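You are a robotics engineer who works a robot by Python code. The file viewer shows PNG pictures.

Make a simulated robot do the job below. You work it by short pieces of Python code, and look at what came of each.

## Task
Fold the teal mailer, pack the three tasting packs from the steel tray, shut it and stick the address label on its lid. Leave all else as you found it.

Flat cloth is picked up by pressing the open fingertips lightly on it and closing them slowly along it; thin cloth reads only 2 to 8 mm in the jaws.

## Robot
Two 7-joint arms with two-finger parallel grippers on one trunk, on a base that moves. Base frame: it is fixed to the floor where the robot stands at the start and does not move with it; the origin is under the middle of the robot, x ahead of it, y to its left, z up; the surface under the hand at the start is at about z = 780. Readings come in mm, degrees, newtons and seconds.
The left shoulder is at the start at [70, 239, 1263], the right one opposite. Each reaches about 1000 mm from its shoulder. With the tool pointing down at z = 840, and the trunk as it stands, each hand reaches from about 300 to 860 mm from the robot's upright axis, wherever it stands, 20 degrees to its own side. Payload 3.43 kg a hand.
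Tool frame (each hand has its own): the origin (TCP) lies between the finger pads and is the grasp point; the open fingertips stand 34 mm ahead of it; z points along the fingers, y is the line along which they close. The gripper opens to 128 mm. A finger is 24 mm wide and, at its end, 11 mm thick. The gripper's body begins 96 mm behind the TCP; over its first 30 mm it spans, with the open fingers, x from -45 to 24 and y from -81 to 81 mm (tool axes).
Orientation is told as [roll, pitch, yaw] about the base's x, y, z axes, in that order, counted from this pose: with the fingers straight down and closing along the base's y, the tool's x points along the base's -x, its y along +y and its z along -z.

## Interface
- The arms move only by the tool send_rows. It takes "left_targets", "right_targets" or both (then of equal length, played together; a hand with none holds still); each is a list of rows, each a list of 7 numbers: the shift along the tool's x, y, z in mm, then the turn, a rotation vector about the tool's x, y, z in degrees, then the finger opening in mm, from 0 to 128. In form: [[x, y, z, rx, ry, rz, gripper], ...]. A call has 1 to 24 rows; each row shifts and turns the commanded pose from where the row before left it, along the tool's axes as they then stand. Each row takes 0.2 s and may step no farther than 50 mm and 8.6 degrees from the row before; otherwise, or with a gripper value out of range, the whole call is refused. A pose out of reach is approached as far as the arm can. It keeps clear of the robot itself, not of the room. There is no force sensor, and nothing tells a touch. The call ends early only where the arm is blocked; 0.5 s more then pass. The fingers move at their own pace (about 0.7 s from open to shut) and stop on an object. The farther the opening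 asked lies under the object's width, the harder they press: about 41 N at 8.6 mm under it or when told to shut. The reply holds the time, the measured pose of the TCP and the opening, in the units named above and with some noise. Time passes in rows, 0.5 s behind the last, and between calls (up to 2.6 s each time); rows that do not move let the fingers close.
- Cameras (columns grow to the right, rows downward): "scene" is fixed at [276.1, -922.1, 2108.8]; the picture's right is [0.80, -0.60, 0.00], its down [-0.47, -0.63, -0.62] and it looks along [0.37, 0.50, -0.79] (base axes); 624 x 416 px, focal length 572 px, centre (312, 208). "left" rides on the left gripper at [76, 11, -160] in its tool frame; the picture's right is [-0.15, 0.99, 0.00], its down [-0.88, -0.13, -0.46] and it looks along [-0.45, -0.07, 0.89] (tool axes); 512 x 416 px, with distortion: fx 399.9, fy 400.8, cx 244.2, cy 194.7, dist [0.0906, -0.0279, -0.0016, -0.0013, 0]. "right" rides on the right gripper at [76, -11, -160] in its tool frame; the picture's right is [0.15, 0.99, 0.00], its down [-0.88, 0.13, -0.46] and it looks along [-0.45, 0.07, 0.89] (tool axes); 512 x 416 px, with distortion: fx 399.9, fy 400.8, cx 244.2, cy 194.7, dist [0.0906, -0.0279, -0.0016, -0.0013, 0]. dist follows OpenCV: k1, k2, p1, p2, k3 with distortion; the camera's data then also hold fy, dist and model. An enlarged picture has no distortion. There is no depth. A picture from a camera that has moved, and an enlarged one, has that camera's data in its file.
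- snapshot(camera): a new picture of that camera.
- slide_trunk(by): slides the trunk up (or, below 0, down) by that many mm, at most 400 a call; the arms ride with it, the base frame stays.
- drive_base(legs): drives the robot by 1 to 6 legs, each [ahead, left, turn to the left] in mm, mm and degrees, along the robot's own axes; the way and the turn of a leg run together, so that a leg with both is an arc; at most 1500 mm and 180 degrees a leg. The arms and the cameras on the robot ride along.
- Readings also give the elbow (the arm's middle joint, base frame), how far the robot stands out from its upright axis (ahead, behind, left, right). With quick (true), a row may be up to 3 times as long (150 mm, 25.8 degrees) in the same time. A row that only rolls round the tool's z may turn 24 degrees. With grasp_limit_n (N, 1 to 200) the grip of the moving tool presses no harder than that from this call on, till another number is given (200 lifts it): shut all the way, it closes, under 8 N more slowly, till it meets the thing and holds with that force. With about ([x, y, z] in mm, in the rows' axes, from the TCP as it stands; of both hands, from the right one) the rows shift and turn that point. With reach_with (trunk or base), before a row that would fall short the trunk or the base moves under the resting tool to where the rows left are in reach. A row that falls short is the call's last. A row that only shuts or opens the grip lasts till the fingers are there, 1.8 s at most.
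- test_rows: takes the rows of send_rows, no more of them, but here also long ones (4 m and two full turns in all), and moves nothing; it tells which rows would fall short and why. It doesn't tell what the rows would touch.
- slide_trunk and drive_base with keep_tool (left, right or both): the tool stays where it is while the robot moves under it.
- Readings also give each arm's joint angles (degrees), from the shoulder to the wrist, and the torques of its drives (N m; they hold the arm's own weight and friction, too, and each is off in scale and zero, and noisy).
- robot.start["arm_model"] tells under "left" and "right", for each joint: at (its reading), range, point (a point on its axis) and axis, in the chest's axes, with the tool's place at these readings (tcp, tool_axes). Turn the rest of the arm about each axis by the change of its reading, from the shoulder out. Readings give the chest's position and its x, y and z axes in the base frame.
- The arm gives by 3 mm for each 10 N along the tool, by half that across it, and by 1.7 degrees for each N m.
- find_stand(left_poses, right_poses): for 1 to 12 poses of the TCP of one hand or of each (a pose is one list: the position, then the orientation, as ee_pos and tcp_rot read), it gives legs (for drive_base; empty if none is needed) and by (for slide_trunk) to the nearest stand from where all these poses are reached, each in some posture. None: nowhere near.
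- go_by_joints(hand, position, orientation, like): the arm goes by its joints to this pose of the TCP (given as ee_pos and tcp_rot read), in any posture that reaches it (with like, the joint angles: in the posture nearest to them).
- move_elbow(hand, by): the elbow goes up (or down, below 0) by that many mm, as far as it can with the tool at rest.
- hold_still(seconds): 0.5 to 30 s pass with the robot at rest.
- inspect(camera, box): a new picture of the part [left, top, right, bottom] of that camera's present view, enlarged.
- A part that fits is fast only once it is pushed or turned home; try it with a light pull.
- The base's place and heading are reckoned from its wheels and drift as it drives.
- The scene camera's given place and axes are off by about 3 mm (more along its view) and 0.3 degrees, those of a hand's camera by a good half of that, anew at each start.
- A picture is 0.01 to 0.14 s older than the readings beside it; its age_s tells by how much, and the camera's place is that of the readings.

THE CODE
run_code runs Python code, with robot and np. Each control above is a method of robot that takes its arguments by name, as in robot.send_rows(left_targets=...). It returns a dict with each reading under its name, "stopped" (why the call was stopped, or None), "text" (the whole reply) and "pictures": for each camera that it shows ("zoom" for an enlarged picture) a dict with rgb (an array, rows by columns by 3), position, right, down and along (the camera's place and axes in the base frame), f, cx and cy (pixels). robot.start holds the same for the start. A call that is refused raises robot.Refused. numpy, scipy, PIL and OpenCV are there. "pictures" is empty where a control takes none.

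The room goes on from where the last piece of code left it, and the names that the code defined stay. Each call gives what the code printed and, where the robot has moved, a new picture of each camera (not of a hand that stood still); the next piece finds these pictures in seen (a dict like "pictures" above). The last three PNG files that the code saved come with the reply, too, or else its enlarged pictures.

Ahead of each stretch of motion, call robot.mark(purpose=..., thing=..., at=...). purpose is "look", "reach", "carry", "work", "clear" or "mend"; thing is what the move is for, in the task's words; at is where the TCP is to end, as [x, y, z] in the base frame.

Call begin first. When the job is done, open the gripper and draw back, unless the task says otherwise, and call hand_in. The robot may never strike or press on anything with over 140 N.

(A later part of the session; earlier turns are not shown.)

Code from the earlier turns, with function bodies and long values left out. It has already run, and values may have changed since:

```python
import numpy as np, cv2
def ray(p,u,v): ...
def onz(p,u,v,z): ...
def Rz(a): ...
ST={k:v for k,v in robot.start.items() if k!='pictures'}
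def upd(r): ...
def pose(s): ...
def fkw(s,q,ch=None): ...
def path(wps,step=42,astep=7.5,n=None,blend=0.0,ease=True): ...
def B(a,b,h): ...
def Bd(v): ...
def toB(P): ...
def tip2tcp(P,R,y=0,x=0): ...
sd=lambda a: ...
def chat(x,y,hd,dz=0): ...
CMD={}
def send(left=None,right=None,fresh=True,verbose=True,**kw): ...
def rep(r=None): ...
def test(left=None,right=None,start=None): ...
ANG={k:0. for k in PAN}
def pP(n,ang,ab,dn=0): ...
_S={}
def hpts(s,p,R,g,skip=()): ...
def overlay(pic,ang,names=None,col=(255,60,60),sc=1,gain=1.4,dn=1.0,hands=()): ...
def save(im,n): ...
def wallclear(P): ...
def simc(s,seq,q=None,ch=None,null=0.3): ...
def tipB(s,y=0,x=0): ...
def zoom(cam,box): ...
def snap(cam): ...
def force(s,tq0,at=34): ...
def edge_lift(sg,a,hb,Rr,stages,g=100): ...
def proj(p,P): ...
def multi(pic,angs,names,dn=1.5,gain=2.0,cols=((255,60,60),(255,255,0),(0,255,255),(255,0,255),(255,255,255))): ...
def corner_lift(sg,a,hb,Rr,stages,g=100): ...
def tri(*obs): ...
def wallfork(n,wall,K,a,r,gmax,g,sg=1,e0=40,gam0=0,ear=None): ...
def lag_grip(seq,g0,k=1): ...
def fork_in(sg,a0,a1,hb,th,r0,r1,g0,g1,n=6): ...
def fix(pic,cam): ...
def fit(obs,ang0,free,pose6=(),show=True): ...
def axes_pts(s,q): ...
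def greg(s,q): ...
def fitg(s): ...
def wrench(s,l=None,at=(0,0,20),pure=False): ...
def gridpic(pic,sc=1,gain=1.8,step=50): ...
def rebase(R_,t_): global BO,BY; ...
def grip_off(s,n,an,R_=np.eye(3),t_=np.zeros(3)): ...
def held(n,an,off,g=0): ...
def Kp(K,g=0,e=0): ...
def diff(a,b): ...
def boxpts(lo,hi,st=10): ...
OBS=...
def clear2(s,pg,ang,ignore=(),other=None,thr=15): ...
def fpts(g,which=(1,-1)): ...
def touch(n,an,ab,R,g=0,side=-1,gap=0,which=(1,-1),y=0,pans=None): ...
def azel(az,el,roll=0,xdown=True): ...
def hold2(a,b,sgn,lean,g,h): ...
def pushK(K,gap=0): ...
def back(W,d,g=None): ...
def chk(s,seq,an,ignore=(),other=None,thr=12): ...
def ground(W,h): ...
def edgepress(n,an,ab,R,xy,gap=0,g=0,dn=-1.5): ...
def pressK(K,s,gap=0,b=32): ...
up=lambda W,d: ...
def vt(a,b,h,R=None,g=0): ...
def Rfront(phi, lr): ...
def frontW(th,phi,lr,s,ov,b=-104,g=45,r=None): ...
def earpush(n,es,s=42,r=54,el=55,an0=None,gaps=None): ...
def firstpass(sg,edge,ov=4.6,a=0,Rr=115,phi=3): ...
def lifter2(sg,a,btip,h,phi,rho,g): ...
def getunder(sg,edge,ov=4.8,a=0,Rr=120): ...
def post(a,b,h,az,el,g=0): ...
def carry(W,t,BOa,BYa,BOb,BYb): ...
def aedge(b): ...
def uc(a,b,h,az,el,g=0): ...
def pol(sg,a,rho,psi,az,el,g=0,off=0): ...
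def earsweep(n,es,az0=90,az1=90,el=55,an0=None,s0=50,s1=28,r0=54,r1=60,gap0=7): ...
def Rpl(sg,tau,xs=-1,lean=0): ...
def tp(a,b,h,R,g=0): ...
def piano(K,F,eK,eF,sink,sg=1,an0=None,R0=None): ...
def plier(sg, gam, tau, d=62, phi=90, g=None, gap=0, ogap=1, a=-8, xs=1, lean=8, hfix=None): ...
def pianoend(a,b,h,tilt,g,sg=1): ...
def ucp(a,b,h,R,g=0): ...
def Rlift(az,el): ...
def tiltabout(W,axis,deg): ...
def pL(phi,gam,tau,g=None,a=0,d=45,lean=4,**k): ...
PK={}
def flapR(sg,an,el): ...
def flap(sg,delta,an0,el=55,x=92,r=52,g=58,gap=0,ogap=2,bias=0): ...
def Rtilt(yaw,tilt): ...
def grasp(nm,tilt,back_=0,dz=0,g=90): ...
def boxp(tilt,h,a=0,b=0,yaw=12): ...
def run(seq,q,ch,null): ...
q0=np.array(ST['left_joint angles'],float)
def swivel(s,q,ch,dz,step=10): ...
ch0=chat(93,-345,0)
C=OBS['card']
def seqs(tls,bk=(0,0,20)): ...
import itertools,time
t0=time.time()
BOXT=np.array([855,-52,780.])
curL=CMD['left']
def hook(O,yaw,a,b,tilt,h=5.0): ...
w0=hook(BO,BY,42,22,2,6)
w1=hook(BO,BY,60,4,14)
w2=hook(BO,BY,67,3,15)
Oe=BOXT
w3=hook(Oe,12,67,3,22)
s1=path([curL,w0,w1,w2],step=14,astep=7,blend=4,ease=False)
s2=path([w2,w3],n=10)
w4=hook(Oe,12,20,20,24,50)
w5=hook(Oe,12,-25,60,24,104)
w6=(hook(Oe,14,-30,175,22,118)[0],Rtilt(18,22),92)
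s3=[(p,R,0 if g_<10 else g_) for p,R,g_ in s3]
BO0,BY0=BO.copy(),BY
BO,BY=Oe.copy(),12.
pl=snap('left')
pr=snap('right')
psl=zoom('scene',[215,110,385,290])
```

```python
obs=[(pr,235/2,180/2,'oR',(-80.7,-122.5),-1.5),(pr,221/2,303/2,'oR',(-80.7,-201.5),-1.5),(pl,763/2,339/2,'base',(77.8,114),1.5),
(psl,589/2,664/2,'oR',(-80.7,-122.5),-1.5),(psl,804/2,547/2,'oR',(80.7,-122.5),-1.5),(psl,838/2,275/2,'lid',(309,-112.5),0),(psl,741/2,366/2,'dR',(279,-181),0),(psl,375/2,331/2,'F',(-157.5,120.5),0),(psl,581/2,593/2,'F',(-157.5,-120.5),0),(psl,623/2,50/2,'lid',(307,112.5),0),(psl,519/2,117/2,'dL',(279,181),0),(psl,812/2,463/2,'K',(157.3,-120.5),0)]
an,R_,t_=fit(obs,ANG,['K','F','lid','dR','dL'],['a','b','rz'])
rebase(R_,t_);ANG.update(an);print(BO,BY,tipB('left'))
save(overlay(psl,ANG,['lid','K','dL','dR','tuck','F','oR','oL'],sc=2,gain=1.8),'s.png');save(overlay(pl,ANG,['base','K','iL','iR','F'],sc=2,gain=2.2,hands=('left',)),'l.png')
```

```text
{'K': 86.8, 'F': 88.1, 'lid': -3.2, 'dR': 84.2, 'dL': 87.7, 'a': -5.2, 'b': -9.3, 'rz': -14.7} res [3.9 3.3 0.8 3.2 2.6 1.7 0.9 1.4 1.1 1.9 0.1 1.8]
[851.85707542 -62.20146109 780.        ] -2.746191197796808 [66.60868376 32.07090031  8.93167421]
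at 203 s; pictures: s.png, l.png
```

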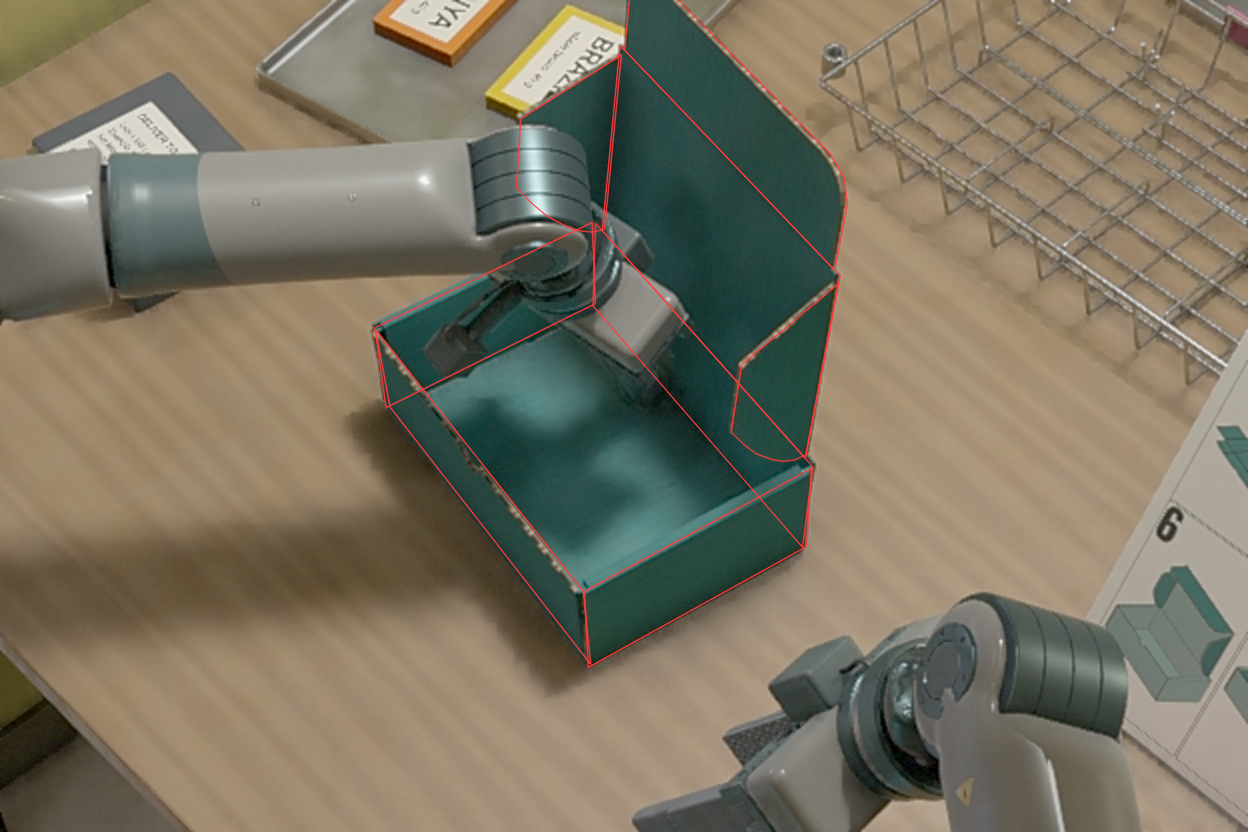

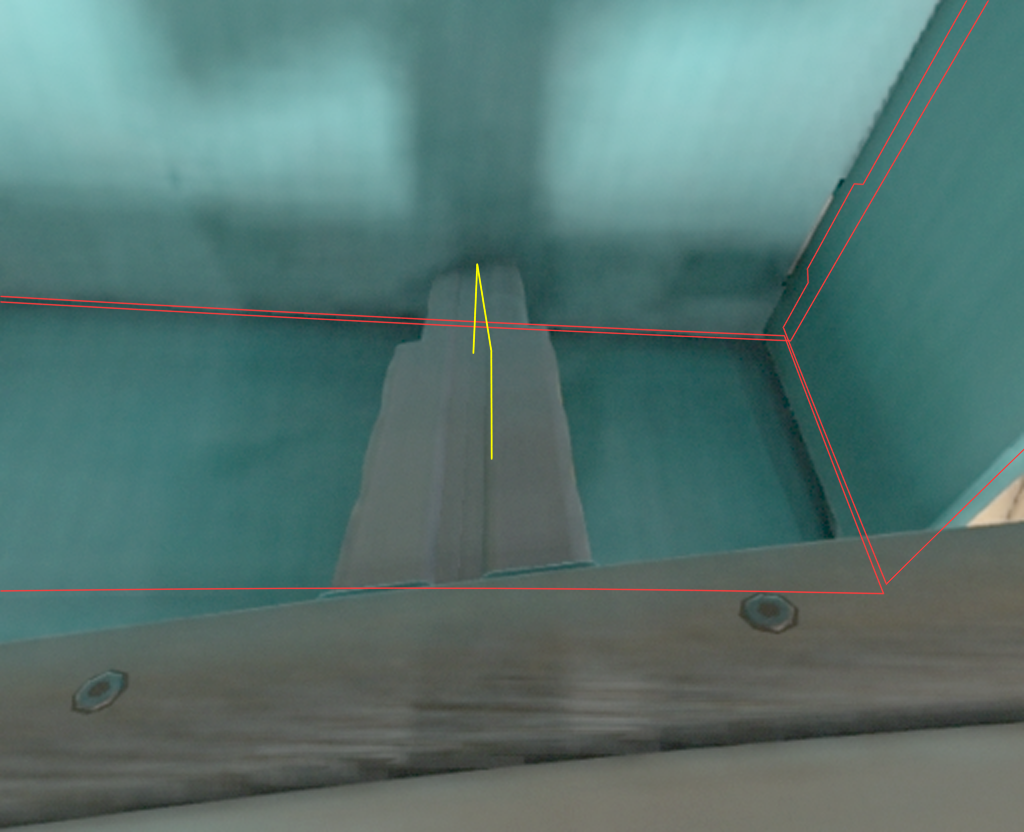

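```python
curL=CMD['left']
hv=grasp('Brazil',18,dz=105,g=92);hv0=(hv[0]-[227,0,0],hv[1],92)
def boxq(tilt,a,b,h,dy=0,g=0):
    R=Rtilt(BY+dy,tilt);return tip2tcp(B(a,b,h),R),R,g
s3=path([curL,boxq(22,30,35,45,14),boxq(22,-25,60,108,14),boxq(20,-35,170,116,20,40),hv0],step=44,blend=16)
s3=[(p,R,0 if g_<10 else g_) for p,R,g_ in s3];print(len(s3),[round(w[2]) for w in s3])
chk('left',s3,ANG,thr=10);print(simc('left',s3,null=.05)[:3])
q=simc('left',s3,null=.05)[3][-1]
print('elbow after drive',fkw('left',q,chat(320,-345,0))[2][3].round())
robot.mark(purpose='reach',thing='tasting pack BRAZIL on the steel tray',at=[float(x) for x in grasp('Brazil',18)[0]])
r=send(left=s3,fresh=False)
r=upd(robot.drive_base(legs=[[227,0,0]]));rep(r)
```

```text
10 [0, 0, 0, 0, 20, 35, 51, 68, 85, 92]
  left 0 [49. 33. 27.] {'dL': ('body', 5.6)}
(213, np.float64(0.0), array([ 58.,  54., -50.,  70.,  59., -79.,  31.]))
elbow after drive [ 630.  226. 1139.]
t 206.1 stopped None
["left joints allow a turn about the tool's z of: [210.0, -210.0]"]
left [809.6 237.8 928. ] B [-56.6 297.6 148. ] rpy [0.2, -17.8, 22.3] g 92.2 err [-1.5  0.7  3. ] 0.3deg 
   q [61.9, 56.8, -58.8, 71.1, 63.6, -76.7, 33.5] el [405.4, 236.0, 1152.7] tq [22.77, 10.53, 9.72, 2.56, -0.31, -0.47, 0.05]
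right [ 699.4 -403.4 1004.5] B [-135.9 -348.1  224.5] rpy [7.2, -34.8, 97.6] g 57.7 err [ 1.7 -1.8 -3.2] 0.1deg 
   q [81.7, 34.1, -86.4, 91.7, -67.3, 68.7, 131.3] el [530.8, -800.2, 1208.8] tq [27.95, -0.77, 10.36, 0.57, 0.42, -0.47, 0.01]
base [93.4, -344.7, 0.0] chest [100.6, -343.3, 1261.1]
t 208.0 stopped None
left [1043.6  234.2  926.6] B [177.3 305.2 146.6] rpy [0.1, -17.7, 22.0] g 92.2 err [232.4   8.3   1.6] 0.5deg 
   q [61.9, 57.1, -58.7, 71.6, 63.7, -76.8, 33.7] el [630.9, 235.2, 1155.6] tq [21.06, 11.39, 9.51, 2.8, -0.35, -0.51, 0.13]
right [ 930.3 -406.9 1005. ] B [  94.9 -340.5  225. ] rpy [7.4, -34.8, 97.4] g 57.7 err [232.5   5.8  -2.7] 0.1deg 
   q [81.8, 34.2, -86.4, 92.1, -67.3, 68.6, 131.5] el [758.6, -801.2, 1210.7] tq [27.9, 0.3, 10.42, 1.15, 0.5, -0.45, 0.07]
base [323.9, -347.1, -0.5] chest [332.8, -345.6, 1261.7]
at 208 s; pictures: scene, right, left
```

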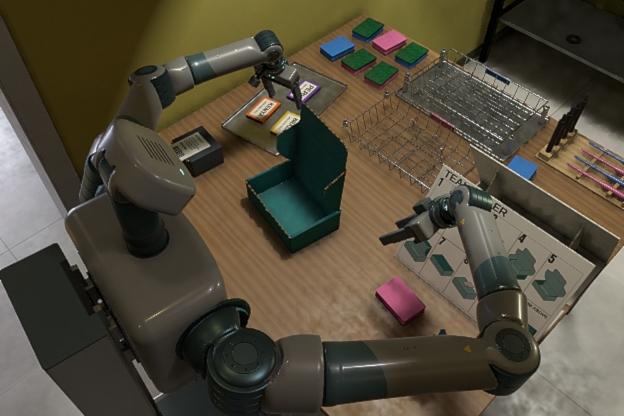

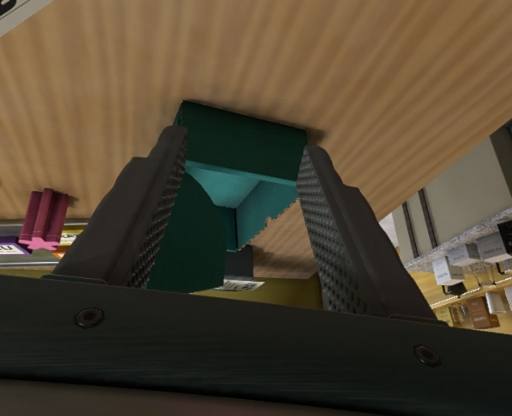

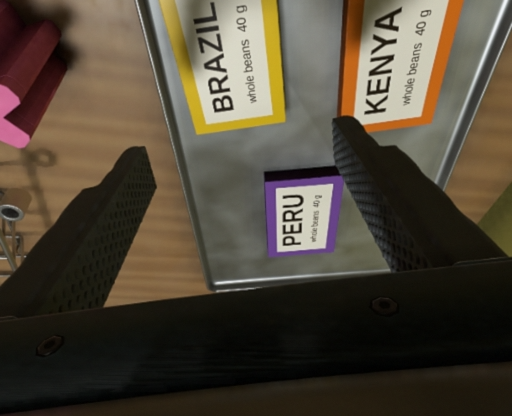

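```python
pl=snap('left');zl=zoom('left',[120,0,470,284])
im=gridpic(zl,2,1.4)
def packpts(nm,z=None):
    c,yaw=PK[nm];return np.array([[*(c[:2]+(Rz(yaw)@[a,b,0])[:2]),z or c[2]] for a,b in[(-54.6,34.5),(54.6,34.5),(54.6,-34.5),(-54.6,-34.5)]])
def poly(im,pic,P,sc=2,c=(255,0,0)):
    for i in range(len(P)):
        uv=(proj(pic,P[i]+(P[(i+1)%len(P)]-P[i])*np.linspace(0,1,8)[:,None])+0.5)*sc-0.5
        cv2.polylines(im,[(uv*16).astype(np.int32)],False,c,1,cv2.LINE_AA,4)
for nm in PK: poly(im,zl,packpts(nm))
save(im,'l.png')
pr=snap('right');save(overlay(pr,ANG,['lid','K','dR','oR','F'],sc=2,gain=1.8,hands=('right',)),'r.png')
```

```text
at 208 s; pictures: l.png, r.png
```

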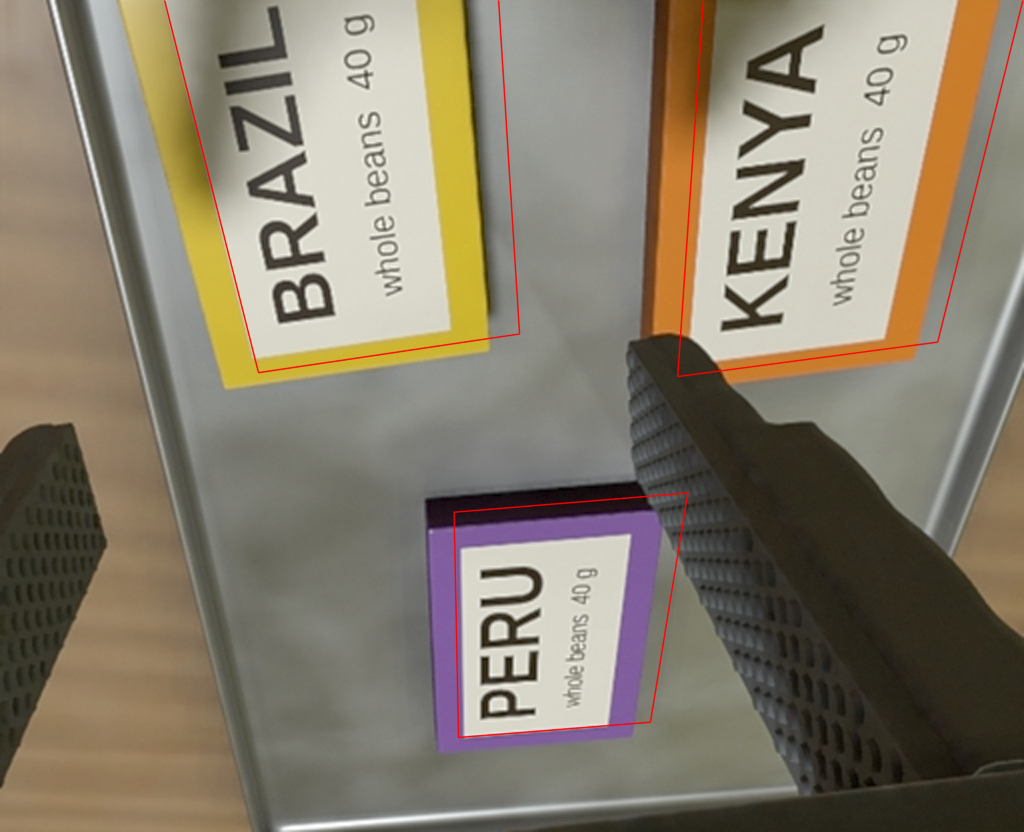

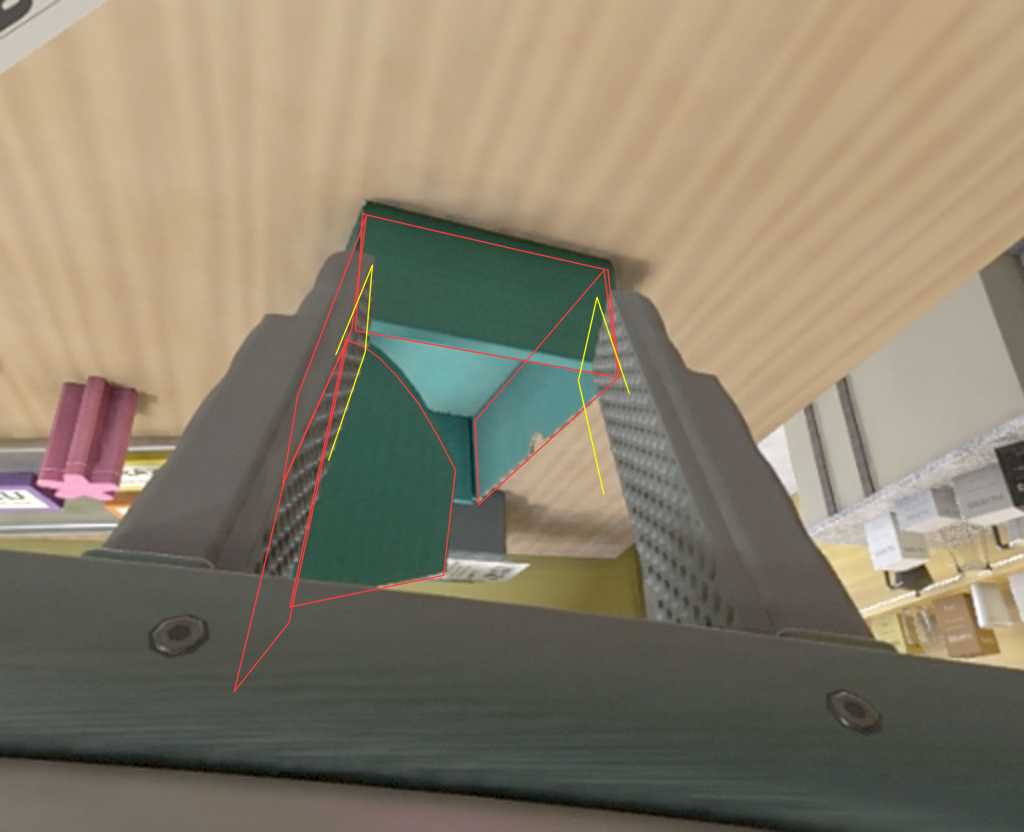

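```python
for zt in(790,794,798):
    f=lambda u,v,z=zt:onz(zl,u/2,v/2,z)
    print(zt,'Brazil w',np.linalg.norm(f(225,389)-f(489,351)).round(1),'Peru w',np.linalg.norm(f(427,530)-f(660,511)).round(1),np.linalg.norm(f(438,753)-f(632,737)).round(1),'l',np.linalg.norm(f(427,530)-f(438,753)).round(1))
f=lambda u,v,z=794:onz(zl,u/2,v/2,z)
def yawof(d): return np.degrees(np.arctan2(d[1],d[0]))
old=dict(PK)
yb=(yawof(f(225,389)-f(118,0))+yawof(f(489,351)-f(462,0)))/2;cb=(f(225,389)+f(489,351))/2-Rz(yb)@[54.6,0,0]
yk=yawof(f(915,358)-f(997,0));ck=f(915,358)-Rz(yk)@[54.6,34.5,0]
Cp=np.array([f(427,530),f(660,511),f(632,737),f(438,753)]);yp=yawof(Cp[2]+Cp[3]-Cp[0]-Cp[1]);cp=Cp.mean(0)
PK={'Brazil':(cb,yb),'Kenya':(ck,yk),'Peru':(cp,yp)}
for k in PK: print(k,PK[k][0].round(1),round(PK[k][1],1),(PK[k][0]-old[k][0]).round(1))
print('peru bottom edge z',[ (lambda o,d:(o+d*((Cp[0][:2]-o[:2])@d[:2]/(d[:2]@d[:2])))[2])(*ray(zl,426/2,499/2))])
for (u,v,z) in[(48,0,795),(65,0,795),(100,0,782),(150,380,795),(192,380,782)]: print((Rz(-yb)@(f(u,v,z)-cb)).round(1))
print('Kenya right edge',(Rz(-yk)@(f(667,0)-ck)).round(1),(Rz(-yb)@(f(667,0)-cb)).round(1))
```

```text
790 Brazil w 71.8 Peru w 71.0 72.0 l 113.3
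794 Brazil w 70.7 Peru w 69.9 70.9 l 111.6
798 Brazil w 69.6 Peru w 68.8 69.8 l 109.9
Brazil [1054.9  234.7  794. ] 22.1 [ 7.2 -6.3 -0.2]
Kenya [1031.9  349.5  794. ] 21.8 [ 6.5 -3.  -0.1]
Peru [1199.2  340.8  794. ] 18.6 [10.1 -4.  -0.6]
peru bottom edge z [np.float64(780.0929468641166)]
[-48.3 -49.5   1. ]
[-47.7 -46.    1. ]
[-42.5 -41.7 -12. ]
[ 47.7 -53.8   1. ]
[ 58.5 -46.  -12. ]
Kenya right edge [-49.6 -36.6   0. ] [-27.9  78.7   0. ]
at 208 s; pictures: none, as the robot has not moved
```

```python
f=lambda u,v,z=796.5:onz(zl,u/2,v/2,z)
yb=(yawof(f(225,389)-f(118,0))+yawof(f(489,351)-f(462,0)))/2;cb=(f(225,389)+f(489,351))/2-Rz(yb)@[55,0,0]
yk=yawof(f(915,358)-f(997,0));ck=f(915,358)-Rz(yk)@[55,35,0]
Cp=np.array([f(427,530),f(660,511),f(632,737),f(438,753)]);yp=yawof(Cp[2]+Cp[3]-Cp[0]-Cp[1]);cp=Cp.mean(0)
PK={'Brazil':(cb,yb),'Kenya':(ck,yk),'Peru':(cp,yp)};print(PK)
def grasp(nm,tilt,zlow,da=0,db=0,g=86):
    c,yaw=PK[nm];R=Rtilt(yaw,tilt);P=np.array([c[0],c[1],zlow+12*sd(tilt)])+Rz(yaw)@[da,db,0]
    return tip2tcp(P,R),R,g
G=grasp('Brazil',13,803,3,6.4)
cur=(*pose('left'),92)
s=path([cur,up(G,35),G],step=36,blend=10);s=[(p,R,86) for p,R,_ in s];print(len(s),test(left=s))
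r=send(left=s)
pl=snap('left');zl=zoom('left',[60,30,460,355]);im=gridpic(zl,2,1.5);poly(im,zl,packpts('Brazil'));save(im,'l.png')
```

```text
{'Brazil': (array([1052.88562692,  233.98323384,  796.5       ]), np.float64(22.07878105994331)), 'Kenya': (array([1030.33203558,  346.92712407,  796.5       ]), np.float64(21.84206061243167)), 'Peru': (array([1196.65635007,  339.46832084,  796.5       ]), np.float64(18.572765663908324))}
4 every row is in reach
t 209.3 stopped None
["left joints allow a turn about the tool's z of: [200.0, -150.0]"]
left [1043.4  238.   840.2] B [176.9 309.   60.2] rpy [-0.1, -13.0, 22.2] g 86.2 err [-2.8 -0.3  1.4] 0.1deg 
   q [57.9, 50.6, -58.7, 57.7, 64.6, -71.9, 26.5] el [654.6, 204.1, 1118.2] tq [22.73, 10.0, 8.53, 2.51, -0.3, -0.54, 0.0]
right [ 927.3 -407.4 1005.8] B [  91.9 -341.2  225.8] rpy [7.3, -34.9, 97.4] g 57.7 err [229.5   5.2  -1.9] 0.2deg 
   q [81.7, 34.1, -86.4, 91.7, -67.3, 68.7, 131.3] el [760.9, -802.2, 1206.7] tq [27.56, -0.77, 10.33, 0.67, 0.45, -0.48, 0.05]
base [323.9, -347.1, -0.5] chest [329.1, -344.3, 1261.1]
at 209 s; pictures: scene, left, l.png
```

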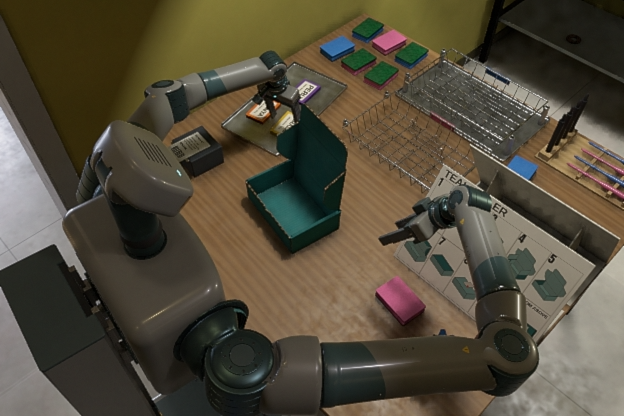

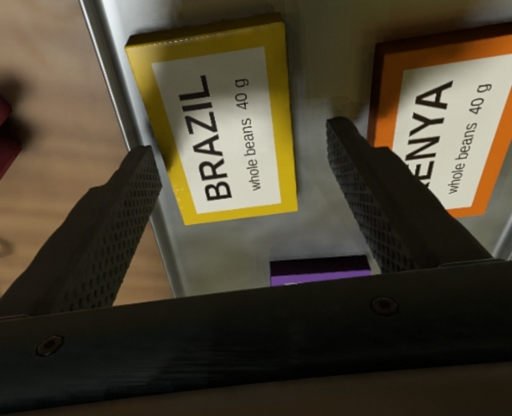

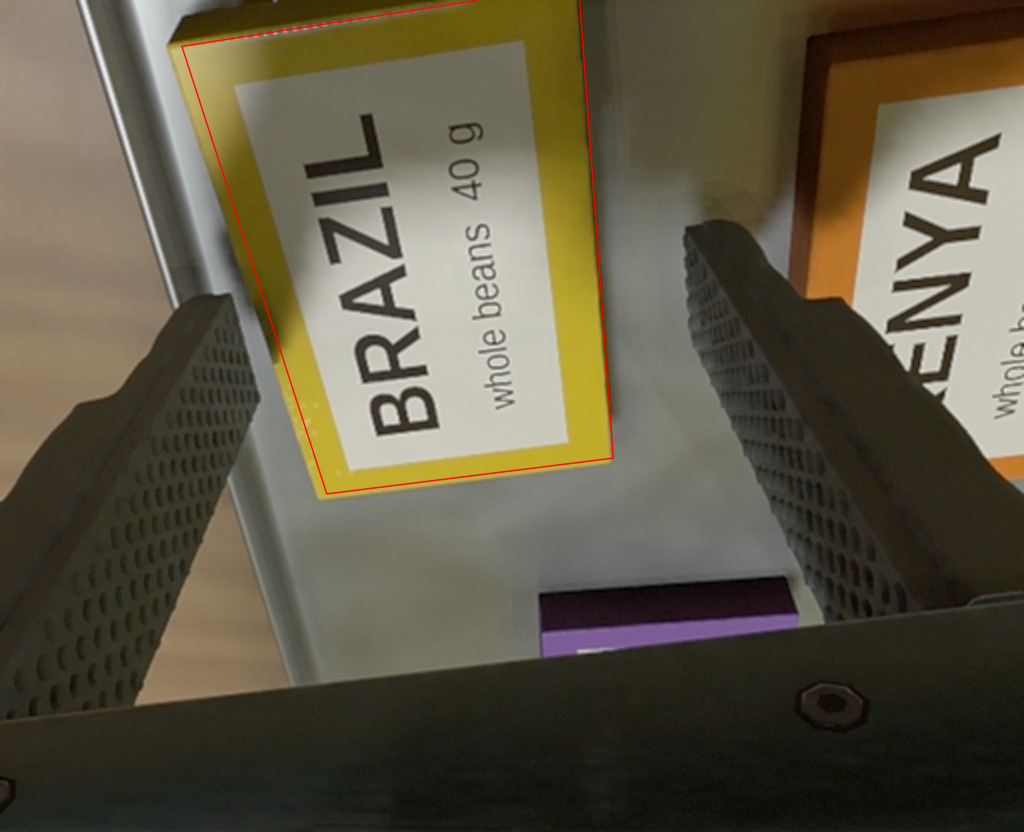

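```python
c,yw=PK['Brazil'];loc=lambda P:(Rz(-yw)@(P-c)).round(1)
p,R=pose('left');zt=(p+R@[12,0,34])[2];print('tip z',zt)
for (u,v,z) in[(231,294,zt),(686,227,zt),(260,397,zt+5.4),(167,46,796.5),(318,499,796.5),(611,461,796.5),(178,308,798),(90,0,798),(160,0,784)]: print((u,v),loc(onz(zl,u/2,v/2,z)))
o,d=ray(zl,181/2,16/2);P0=onz(zl,167/2,46/2,796.5);print('bottom z',(o+d*((P0[:2]-o[:2])@d[:2]/(d[:2]@d[:2])))[2])
print([loc(p+R@[12,y,34]) for y in(-43,43)])
```

```text
tip z 804.3720556028791
(231, 294) [ -8.6 -38.    7.9]
(686, 227) [-9.5 50.9  7.9]
(260, 397) [ 13.3 -37.6  13.3]
(167, 46) [-54.9 -36.9   0. ]
(318, 499) [ 56.3 -36.8   0. ]
(611, 461) [55.8 34.1  0. ]
(178, 308) [ -3.2 -51.7   1.5]
(90, 0) [-64.7 -46.5   1.5]
(160, 0) [-59.  -39.3 -12.5]
bottom z 781.901267374711
[array([-11.3, -35.8,   7.9]), array([-11.4,  50.2,   7.8])]
at 209 s; pictures: none, as the robot has not moved
```

```python
G1=grasp('Brazil',13,786,3,5.6)
s=[(up(G1,9)[0],G1[1],86),(up(G1,2)[0],G1[1],86),G1]
r=send(left=s,fresh=False,verbose=False);print(wrench('left',pure=True),tipB('left'),pose('left')[0]-G1[0])
r=send(left=[(G1[0],G1[1],0)],fresh=False,grasp_limit_n=20)
p,R=pose('left');zlow=(p+R@[12,0,34])[2];print('zlow',zlow,wrench('left',pure=True))
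```

```text
(array([ 0.5,  0.6, -0.9]), array([ 0.,  0., -0.])) [186.08773477 311.38790762  10.35816988] [-0.87322911 -0.32535245  1.67200515]
t 211.5 stopped None
["left joints allow a turn about the tool's z of: [200.0, -150.0]"]
left [1045.3  238.   822.9] B [178.8 309.1  42.9] rpy [-0.1, -12.9, 22.2] g 68.3 err [-1.2  0.5  1.1] 0.2deg 
   q [56.9, 49.6, -58.6, 55.7, 64.4, -70.4, 25.6] el [656.1, 199.1, 1109.7] tq [23.68, 10.61, 8.2, 2.35, -0.33, -0.57, 0.04]
right [ 927.3 -407.4 1005.7] B [  91.9 -341.2  225.7] rpy [7.3, -34.9, 97.4] g 57.7 err [229.5   5.2  -2. ] 0.2deg 
   q [81.7, 34.1, -86.4, 91.7, -67.3, 68.7, 131.3] el [760.9, -802.2, 1206.7] tq [27.88, -0.47, 10.51, 0.56, 0.45, -0.48, 0.02]
base [323.8, -347.1, -0.5] chest [329.0, -344.4, 1261.1]
zlow 787.079168483325 (array([-0.3,  0.1,  0.9]), array([0., 0., 0.]))
at 211 s; pictures: scene, left
```

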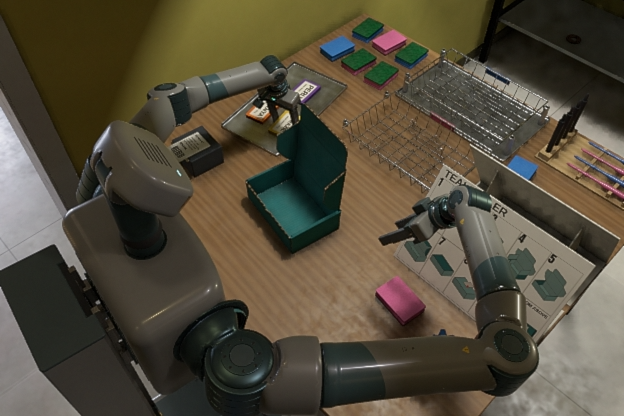

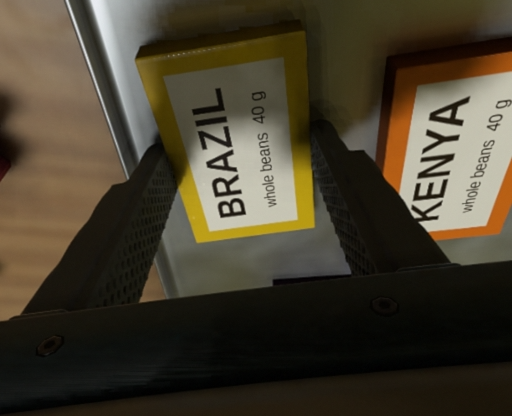

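```python
def packcheck(seq,rel):
    # rel: pack corner cloud in tool axes
    m={}
    for i,(p,R,g) in enumerate(seq):
        P=toB(rel@R.T+p)
        for n in('F','K','lid','dL','oL','bL','iL'):
            Q=pP(n,ANG,_S[n]);d=np.linalg.norm(P[:,None]-Q[None],axis=2).min()
            if d<m.get(n,(99,))[0]: m[n]=(round(float(d),1),i)
    return m
def packcloud(W,zb,da=0):
    p,R,_=W;yw=np.degrees(np.arctan2(-R[1,0],-R[0,0]));c=p+R@[0,0,34.]
    L=np.array([[a+da,b,0] for a in np.linspace(-55,55,12) for b in np.linspace(-35,35,8)])@Rz(yw).T+[c[0],c[1],zb]
    return (np.vstack([L,L+[0,0,14]])-p)@R
def placepose(tilt,zlow,a,b,g=0):
    R=Rtilt(BY,tilt);P=B(a,b,0);P[2]=zlow+12*sd(tilt);return tip2tcp(P,R),R,g
cur=CMD['left'];rel=packcloud((*pose('left'),0),782.5,-1)
PL1=placepose(13,786.0,6,0)
W=[cur,up(cur,45),boxq(13,40,215,104,12),boxq(13,-25,150,106,4),boxq(13,-20,50,106),boxq(13,4,5,96),up(PL1,22),PL1]
s=path(W,step=44,blend=12);print(len(s),packcheck(s,rel));chk('left',[(p,R,69) for p,R,_ in s],ANG,thr=8)
print(simc('left',s,null=.05)[:3],test(left=s))
```

```text
14 {'K': (19.3, 13), 'lid': (25.0, 11), 'dL': (10.9, 7), 'oL': (18.3, 8), 'bL': (18.1, 7), 'iL': (18.1, 7), 'F': (19.2, 8)}
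  left 0 [187. 312.  34.] {'tray': ('f+', 12)}
  left 13 [6. 0. 9.] {'base': ('f-', 4.8), 'table': 6.0}
(159, np.float64(0.0), array([ 41.,  52., -61., 118.,  49., -85.,  56.])) every row is in reach
at 211 s; pictures: scene
```

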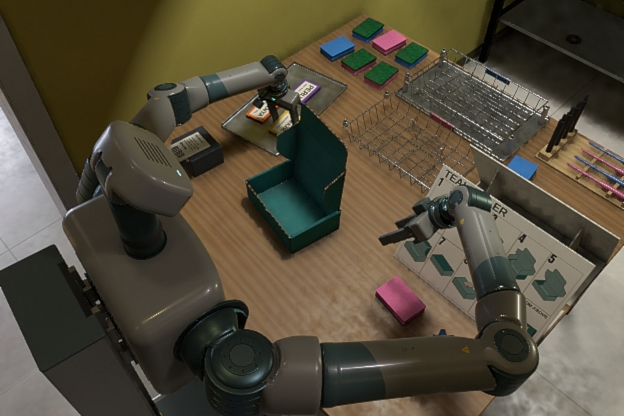

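```python
W=[cur,up(cur,45),boxq(13,35,225,103,12),boxq(13,-36,165,104,4),boxq(13,-28,50,105),boxq(13,4,5,97),up(PL1,22),PL1]
s=path(W,step=44,blend=12);print(len(s),packcheck(s,rel))
robot.mark(purpose='carry',thing='tasting pack BRAZIL into the teal mailer',at=[float(x) for x in PL1[0]])
r=send(left=s,fresh=False)
print(wrench('left',pure=True))
pl=snap('left');save(overlay(pl,ANG,['base','K','iL','iR','F'],sc=2,gain=2.2,hands=('left',)),'l.png')
```

```text
15 {'K': (19.3, 14), 'oL': (16.5, 8), 'bL': (16.5, 8), 'iL': (16.6, 8), 'lid': (25.2, 12), 'dL': (19.6, 9), 'F': (17.2, 10)}
t 215.0 stopped None
["left joints allow a turn about the tool's z of: [260.0, -160.0]"]
left [849.7 -62.2 821.6] B [-2.2 -0.1 41.6] rpy [0.1, -13.3, -2.4] g 68.3 err [-0.5 -0.1 -0.2] 0.5deg 
   q [44.8, 53.6, -66.8, 119.3, 49.2, -82.6, 59.2] el [604.7, 220.3, 1073.9] tq [16.1, 9.72, 8.52, 3.14, -0.12, -0.8, -0.06]
right [ 928.2 -408.2 1005. ] B [  92.8 -341.9  225. ] rpy [7.3, -34.9, 97.4] g 57.7 err [230.4   4.4  -2.7] 0.2deg 
   q [81.7, 34.0, -86.4, 91.6, -67.3, 68.7, 131.2] el [760.9, -802.2, 1206.7] tq [27.32, -0.96, 10.38, 0.39, 0.45, -0.46, -0.01]
base [323.8, -347.1, -0.6] chest [326.8, -345.3, 1260.0]
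(array([-0.6,  0.6, -0.6]), array([-0.,  0., -0.]))
at 215 s; pictures: scene, left, l.png
```

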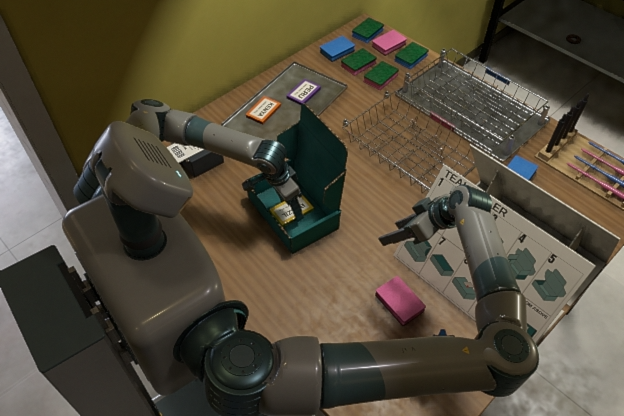

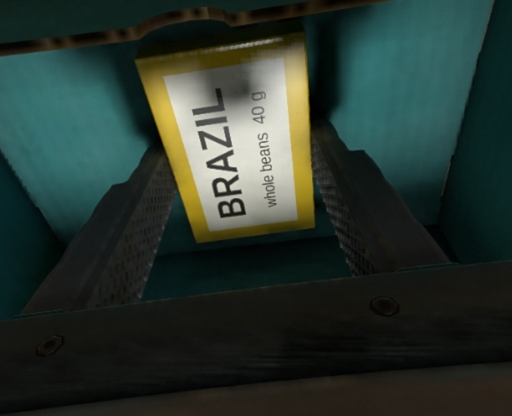

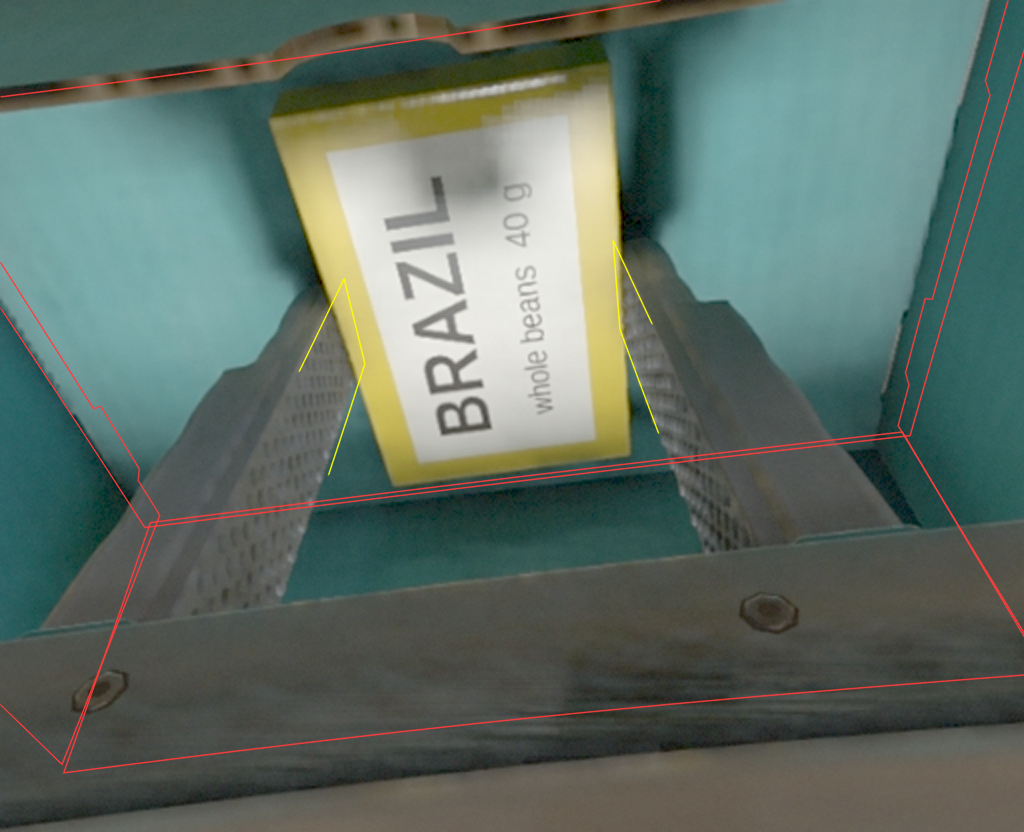

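```python
cur=CMD['left'];BO=BO+Bd([4,-2,0]);PL1B=toB(cur[0]+cur[1]@[0,0,34]);print(PL1B)
G=grasp('Kenya',20,803,2,0,86)
o=(cur[0],cur[1],86)
W=[o,up(o,60),boxq(13,-12,30,108,0,86),boxq(15,-30,165,106,8,86),up(G,62),G]
s=[(cur[0],cur[1],78),o]+path(W,step=44,blend=14);print(len(s));chk('left',s[3:],ANG,thr=8)
print(simc('left',s,null=.05)[:3],test(left=s))
robot.mark(purpose='reach',thing='tasting pack KENYA on the steel tray',at=[float(x) for x in grasp('Kenya',20,786)[0]])
r=send(left=s,fresh=False)
zl=zoom('left',[60,30,460,355]);im=gridpic(zl,2,1.5);poly(im,zl,packpts('Kenya'));save(im,'l.png')
```

```text
[2.         2.         8.69941265]
18
  left 13 [156. 420.  46.] {'tray': ('f+', 22)}
  left 14 [156. 420.  27.] {'tray': ('f-', 6)}
(152, np.float64(0.0), array([ 51.,  53., -45.,  50.,  62., -65.,  12.])) every row is in reach
t 219.8 stopped None
["left joints allow a turn about the tool's z of: [190.0, -160.0]"]
left [1017.6  341.5  841.2] B [142.2 413.2  61.2] rpy [0.2, -20.1, 21.8] g 86.2 err [-3.7 -2.   2.1] 0.2deg 
   q [54.3, 57.5, -56.7, 54.2, 67.9, -61.5, 16.7] el [614.6, 235.9, 1127.5] tq [19.8, 13.65, 7.88, 1.81, -0.43, -0.27, 0.09]
right [ 928.4 -407.7 1004.9] B [  89.  -339.4  224.9] rpy [7.3, -34.9, 97.4] g 57.7 err [230.6   4.9  -2.8] 0.2deg 
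   q [81.7, 34.1, -86.4, 91.7, -67.3, 68.7, 131.2] el [760.9, -802.2, 1206.7] tq [27.29, -0.58, 10.4, 0.15, 0.49, -0.38, -0.04]
base [323.8, -347.1, -0.5] chest [328.7, -345.7, 1261.0]
at 220 s; pictures: scene, left, l.png
```

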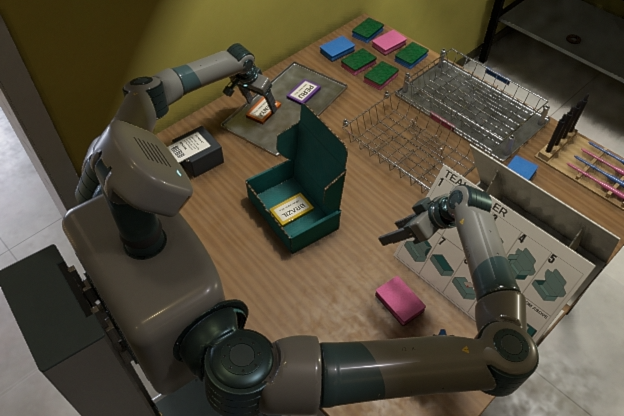

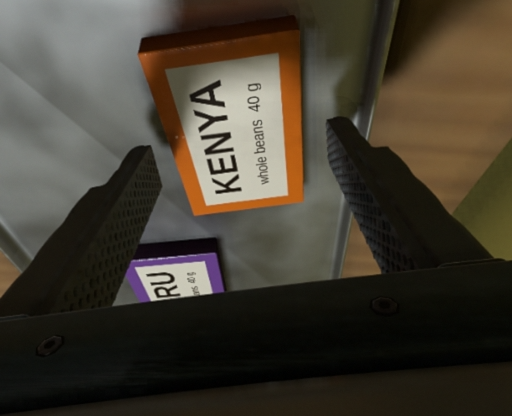

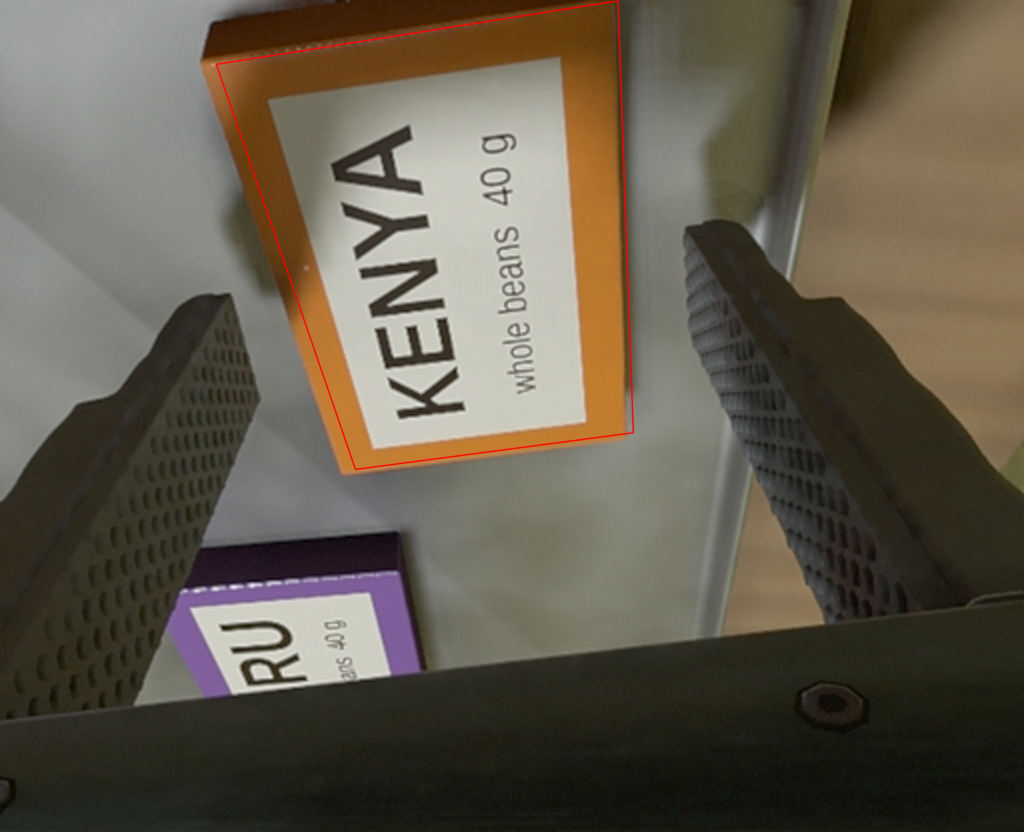

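```python
G1=grasp('Kenya',20,784.8,3,-0.5,86)
r=send(left=[up(G1,9),up(G1,2),G1,(G1[0],G1[1],0)],fresh=False,grasp_limit_n=20,verbose=False)
p,R=pose('left');zlow=(p+R@[12,0,34])[2];print('zlow',zlow,'g',ST['left_grip_width'],wrench('left',pure=True))
assert 64<ST['left_grip_width']<72
cur=CMD['left'];rel=packcloud((*pose('left'),0),783.5,0)
PL2=placepose(20,zlow-1.5+13,2,2)
W=[cur,up(cur,45),boxq(19,35,250,104,12),boxq(18,-36,165,106,4),boxq(19,-28,50,107),boxq(20,2,5,99),up(PL2,22),PL2]
s=path(W,step=44,blend=12);print(len(s),packcheck(s,rel));chk('left',[(p,R,69) for p,R,_ in s[1:]],ANG,thr=8)
c=simc('left',s,null=.05);print(c[:3]);t_=test(left=s);print(t_)
assert c[0]>115 and t_.startswith('every')
robot.mark(purpose='carry',thing='tasting pack KENYA into the teal mailer',at=[float(x) for x in PL2[0]])
r=send(left=s,fresh=False)
print(wrench('left',pure=True))
pl=snap('left');save(overlay(pl,ANG,['base','K','iL','iR','F'],sc=2,gain=2.2,hands=('left',)),'l.png')
z=zoom('scene',[255,180,325,240]);save(gridpic(z,2,2.2),'s.png')
```

```text
zlow 785.9464038209577 g 68.5 (array([-0.5,  0.1,  0.1]), array([-0.,  0.,  0.]))
15 {'oL': (17.5, 8), 'bL': (17.5, 8), 'F': (21.6, 11), 'K': (23.0, 14), 'lid': (26.6, 12), 'dL': (19.2, 10), 'iL': (18.2, 9)}
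(146, np.float64(0.0), array([ 36.,  54., -58., 124.,  41., -83.,  58.]))
every row is in reach
t 225.3 stopped None
["left joints allow a turn about the tool's z of: [270.0, -190.0]"]
left [844.4 -62.  837. ] B [-11.5   1.8  57. ] rpy [0.1, -20.2, -2.8] g 68.8 err [-1.8 -0.2  3.5] 0.2deg 
   q [41.5, 56.0, -65.0, 125.1, 41.6, -80.9, 62.2] el [582.4, 225.6, 1070.5] tq [13.63, 10.56, 7.2, 3.76, -0.35, -0.52, 0.14]
right [ 927.6 -408.9 1004.2] B [  88.3 -340.7  224.2] rpy [7.3, -34.9, 97.4] g 57.7 err [229.9   3.7  -3.5] 0.2deg 
   q [81.7, 34.0, -86.4, 91.6, -67.3, 68.7, 131.2] el [760.9, -802.2, 1206.7] tq [27.27, -1.1, 10.29, 0.3, 0.5, -0.44, -0.03]
base [323.8, -347.1, -0.6] chest [327.3, -345.1, 1260.8]
(array([ 0.1, -0.2, -2.1]), array([-0., -0.,  0.]))
at 225 s; pictures: scene, left, l.png, s.png
```

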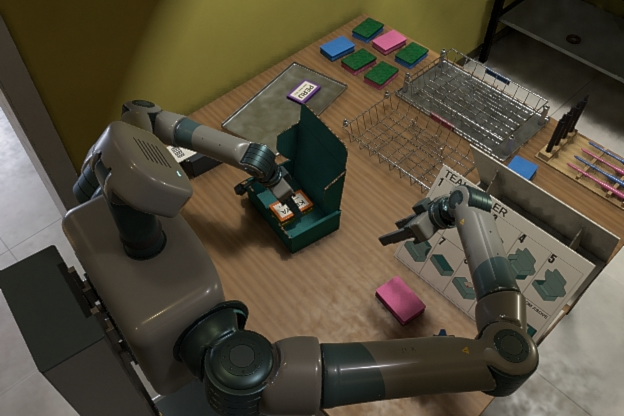

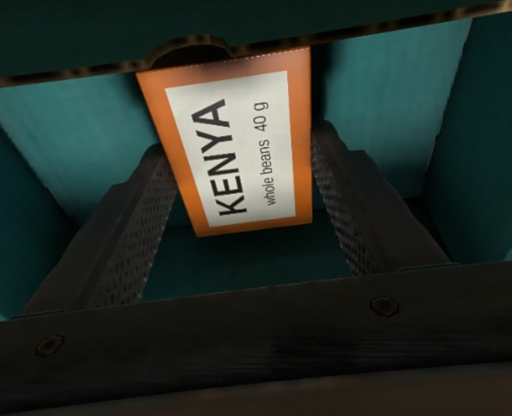

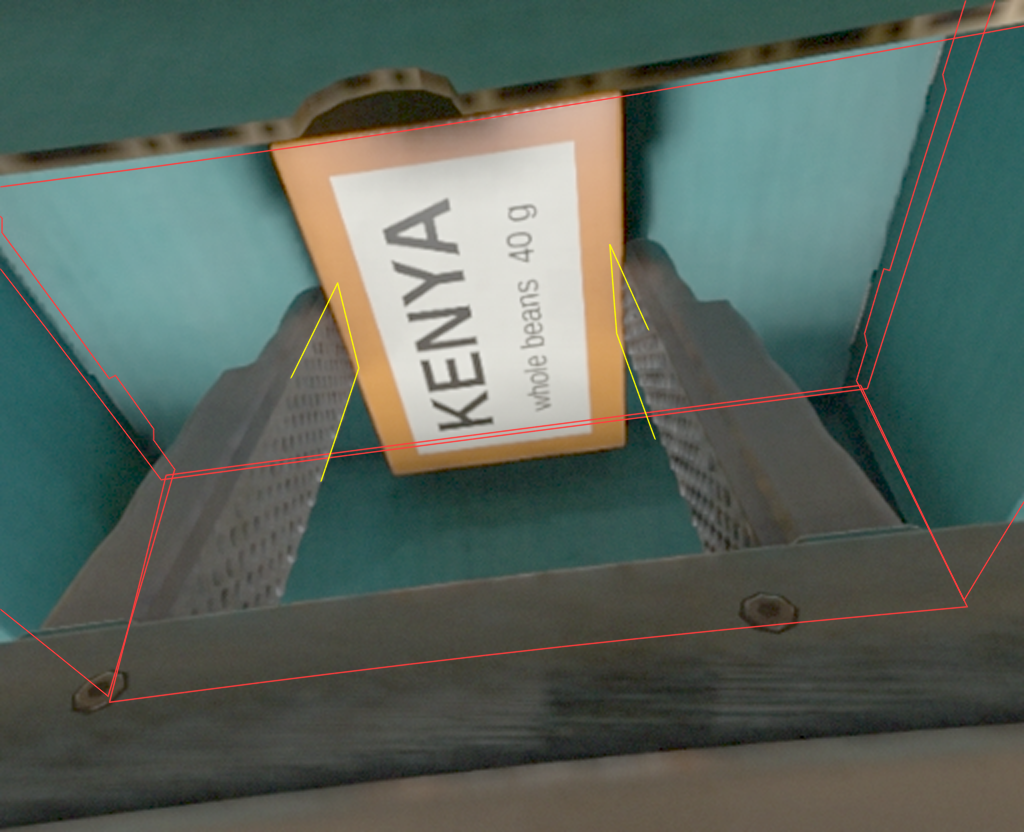

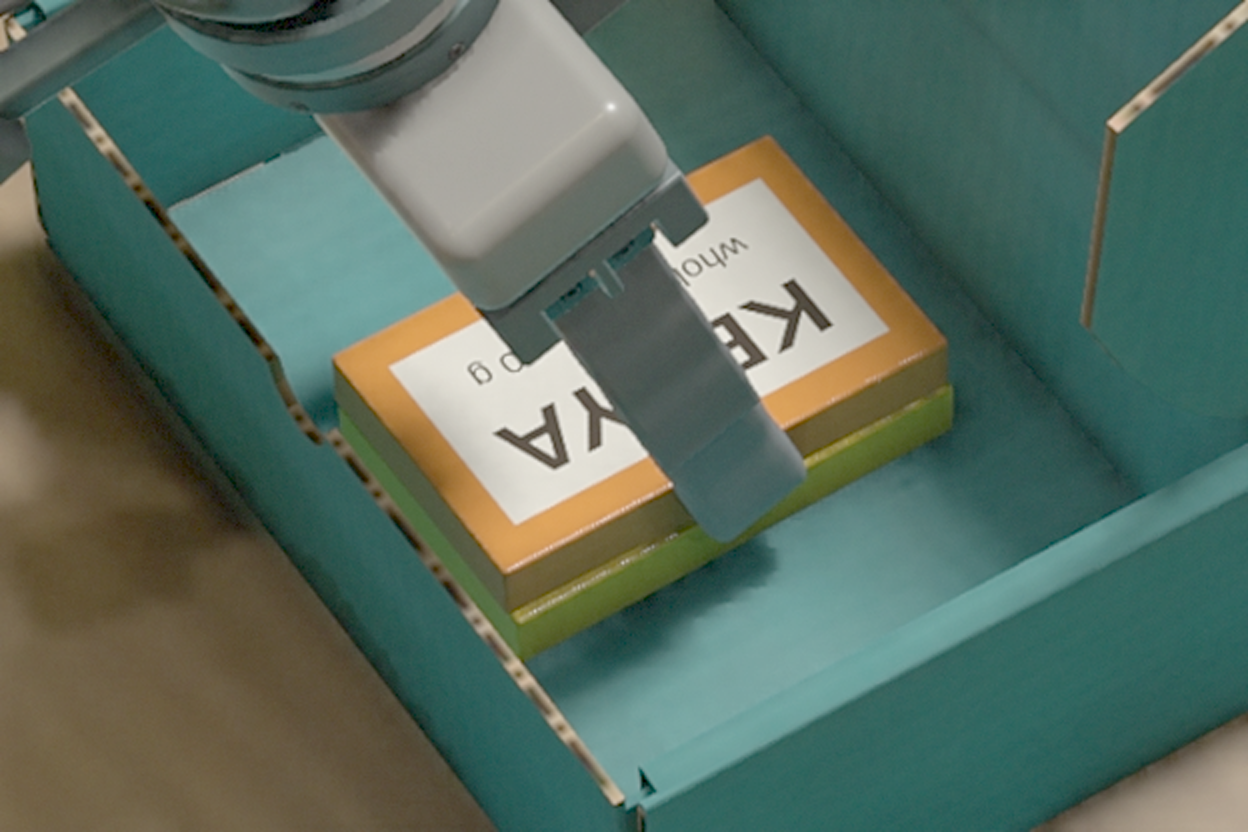

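```python
cur=CMD['left'];p,R=pose('left');print('zlow now',(p+R@[12,0,34])[2])
o=(cur[0],cur[1],86)
def peru(tl,da):
    G=grasp('Peru',tl,803,da,0,86);G1=grasp('Peru',tl,785,da,0,86)
    W=[o,up(o,50),boxq(20,-12,30,108,0,86),boxq(22,-30,165,106,8,86),tp(170,330,90,Rtilt(17,(tl+22)/2+4),86),up(back(G,30),15),G]
    s=[(cur[0],cur[1],78),o]+path(W,step=46,blend=14)
    PL3=placepose(tl,814.5,12+da,2)
    W2=[G1,up(back(G1,25),25),boxq(30,50,260,112,12),boxq(28,-36+da,165,118,4),boxq(28,-30+da,50,120),boxq(tl-8,8+da,5,100),up(PL3,16),PL3]
    s2=path(W2,step=46,blend=12)
    return s,G1,s2
for tl,da in[(45,-25),(45,-32),(42,-35),(48,-18)]:
    s,G1,s2=peru(tl,da)
    c=simc('left',s+[G1],null=.05);c2=simc('left',s2,q=c[3][-1],null=.05)
    print(tl,da,len(s),c[:3],len(s2),c2[:3],'q4max',c2[3][:,3].max().round())
    print('  ',test(left=s+[G1])[:300])
```

```text
zlow now 800.9477074380053
45 -25 18 (144, np.float64(0.0), array([ 55.,  39., -41.,  27.,  57., -32.,  -1.])) 17 (127, np.float64(0.0), array([ 12.,  56., -47., 135.,   5., -72.,  65.])) q4max 142.0
   every row is in reach
45 -32 18 (144, np.float64(0.0), array([ 52.,  41., -42.,  32.,  54., -33.,   5.])) 17 (126, np.float64(0.0), array([ 12.,  57., -47., 136.,   5., -72.,  65.])) q4max 143.0
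   every row is in reach
42 -35 18 (144, np.float64(0.0), array([ 54.,  40., -41.,  30.,  55., -36.,   2.])) 17 (125, np.float64(0.0), array([ 13.,  57., -48., 136.,   9., -74.,  64.])) q4max 143.0
   every row is in reach
48 -18 18 (144, np.float64(0.0), array([ 54.,  38., -41.,  26.,  58., -27.,  -2.])) 17 (130, np.float64(0.0), array([ 11.,  56., -47., 134.,   1., -69.,  66.])) q4max 141.0
   every row is in reach
at 225 s; pictures: scene
```

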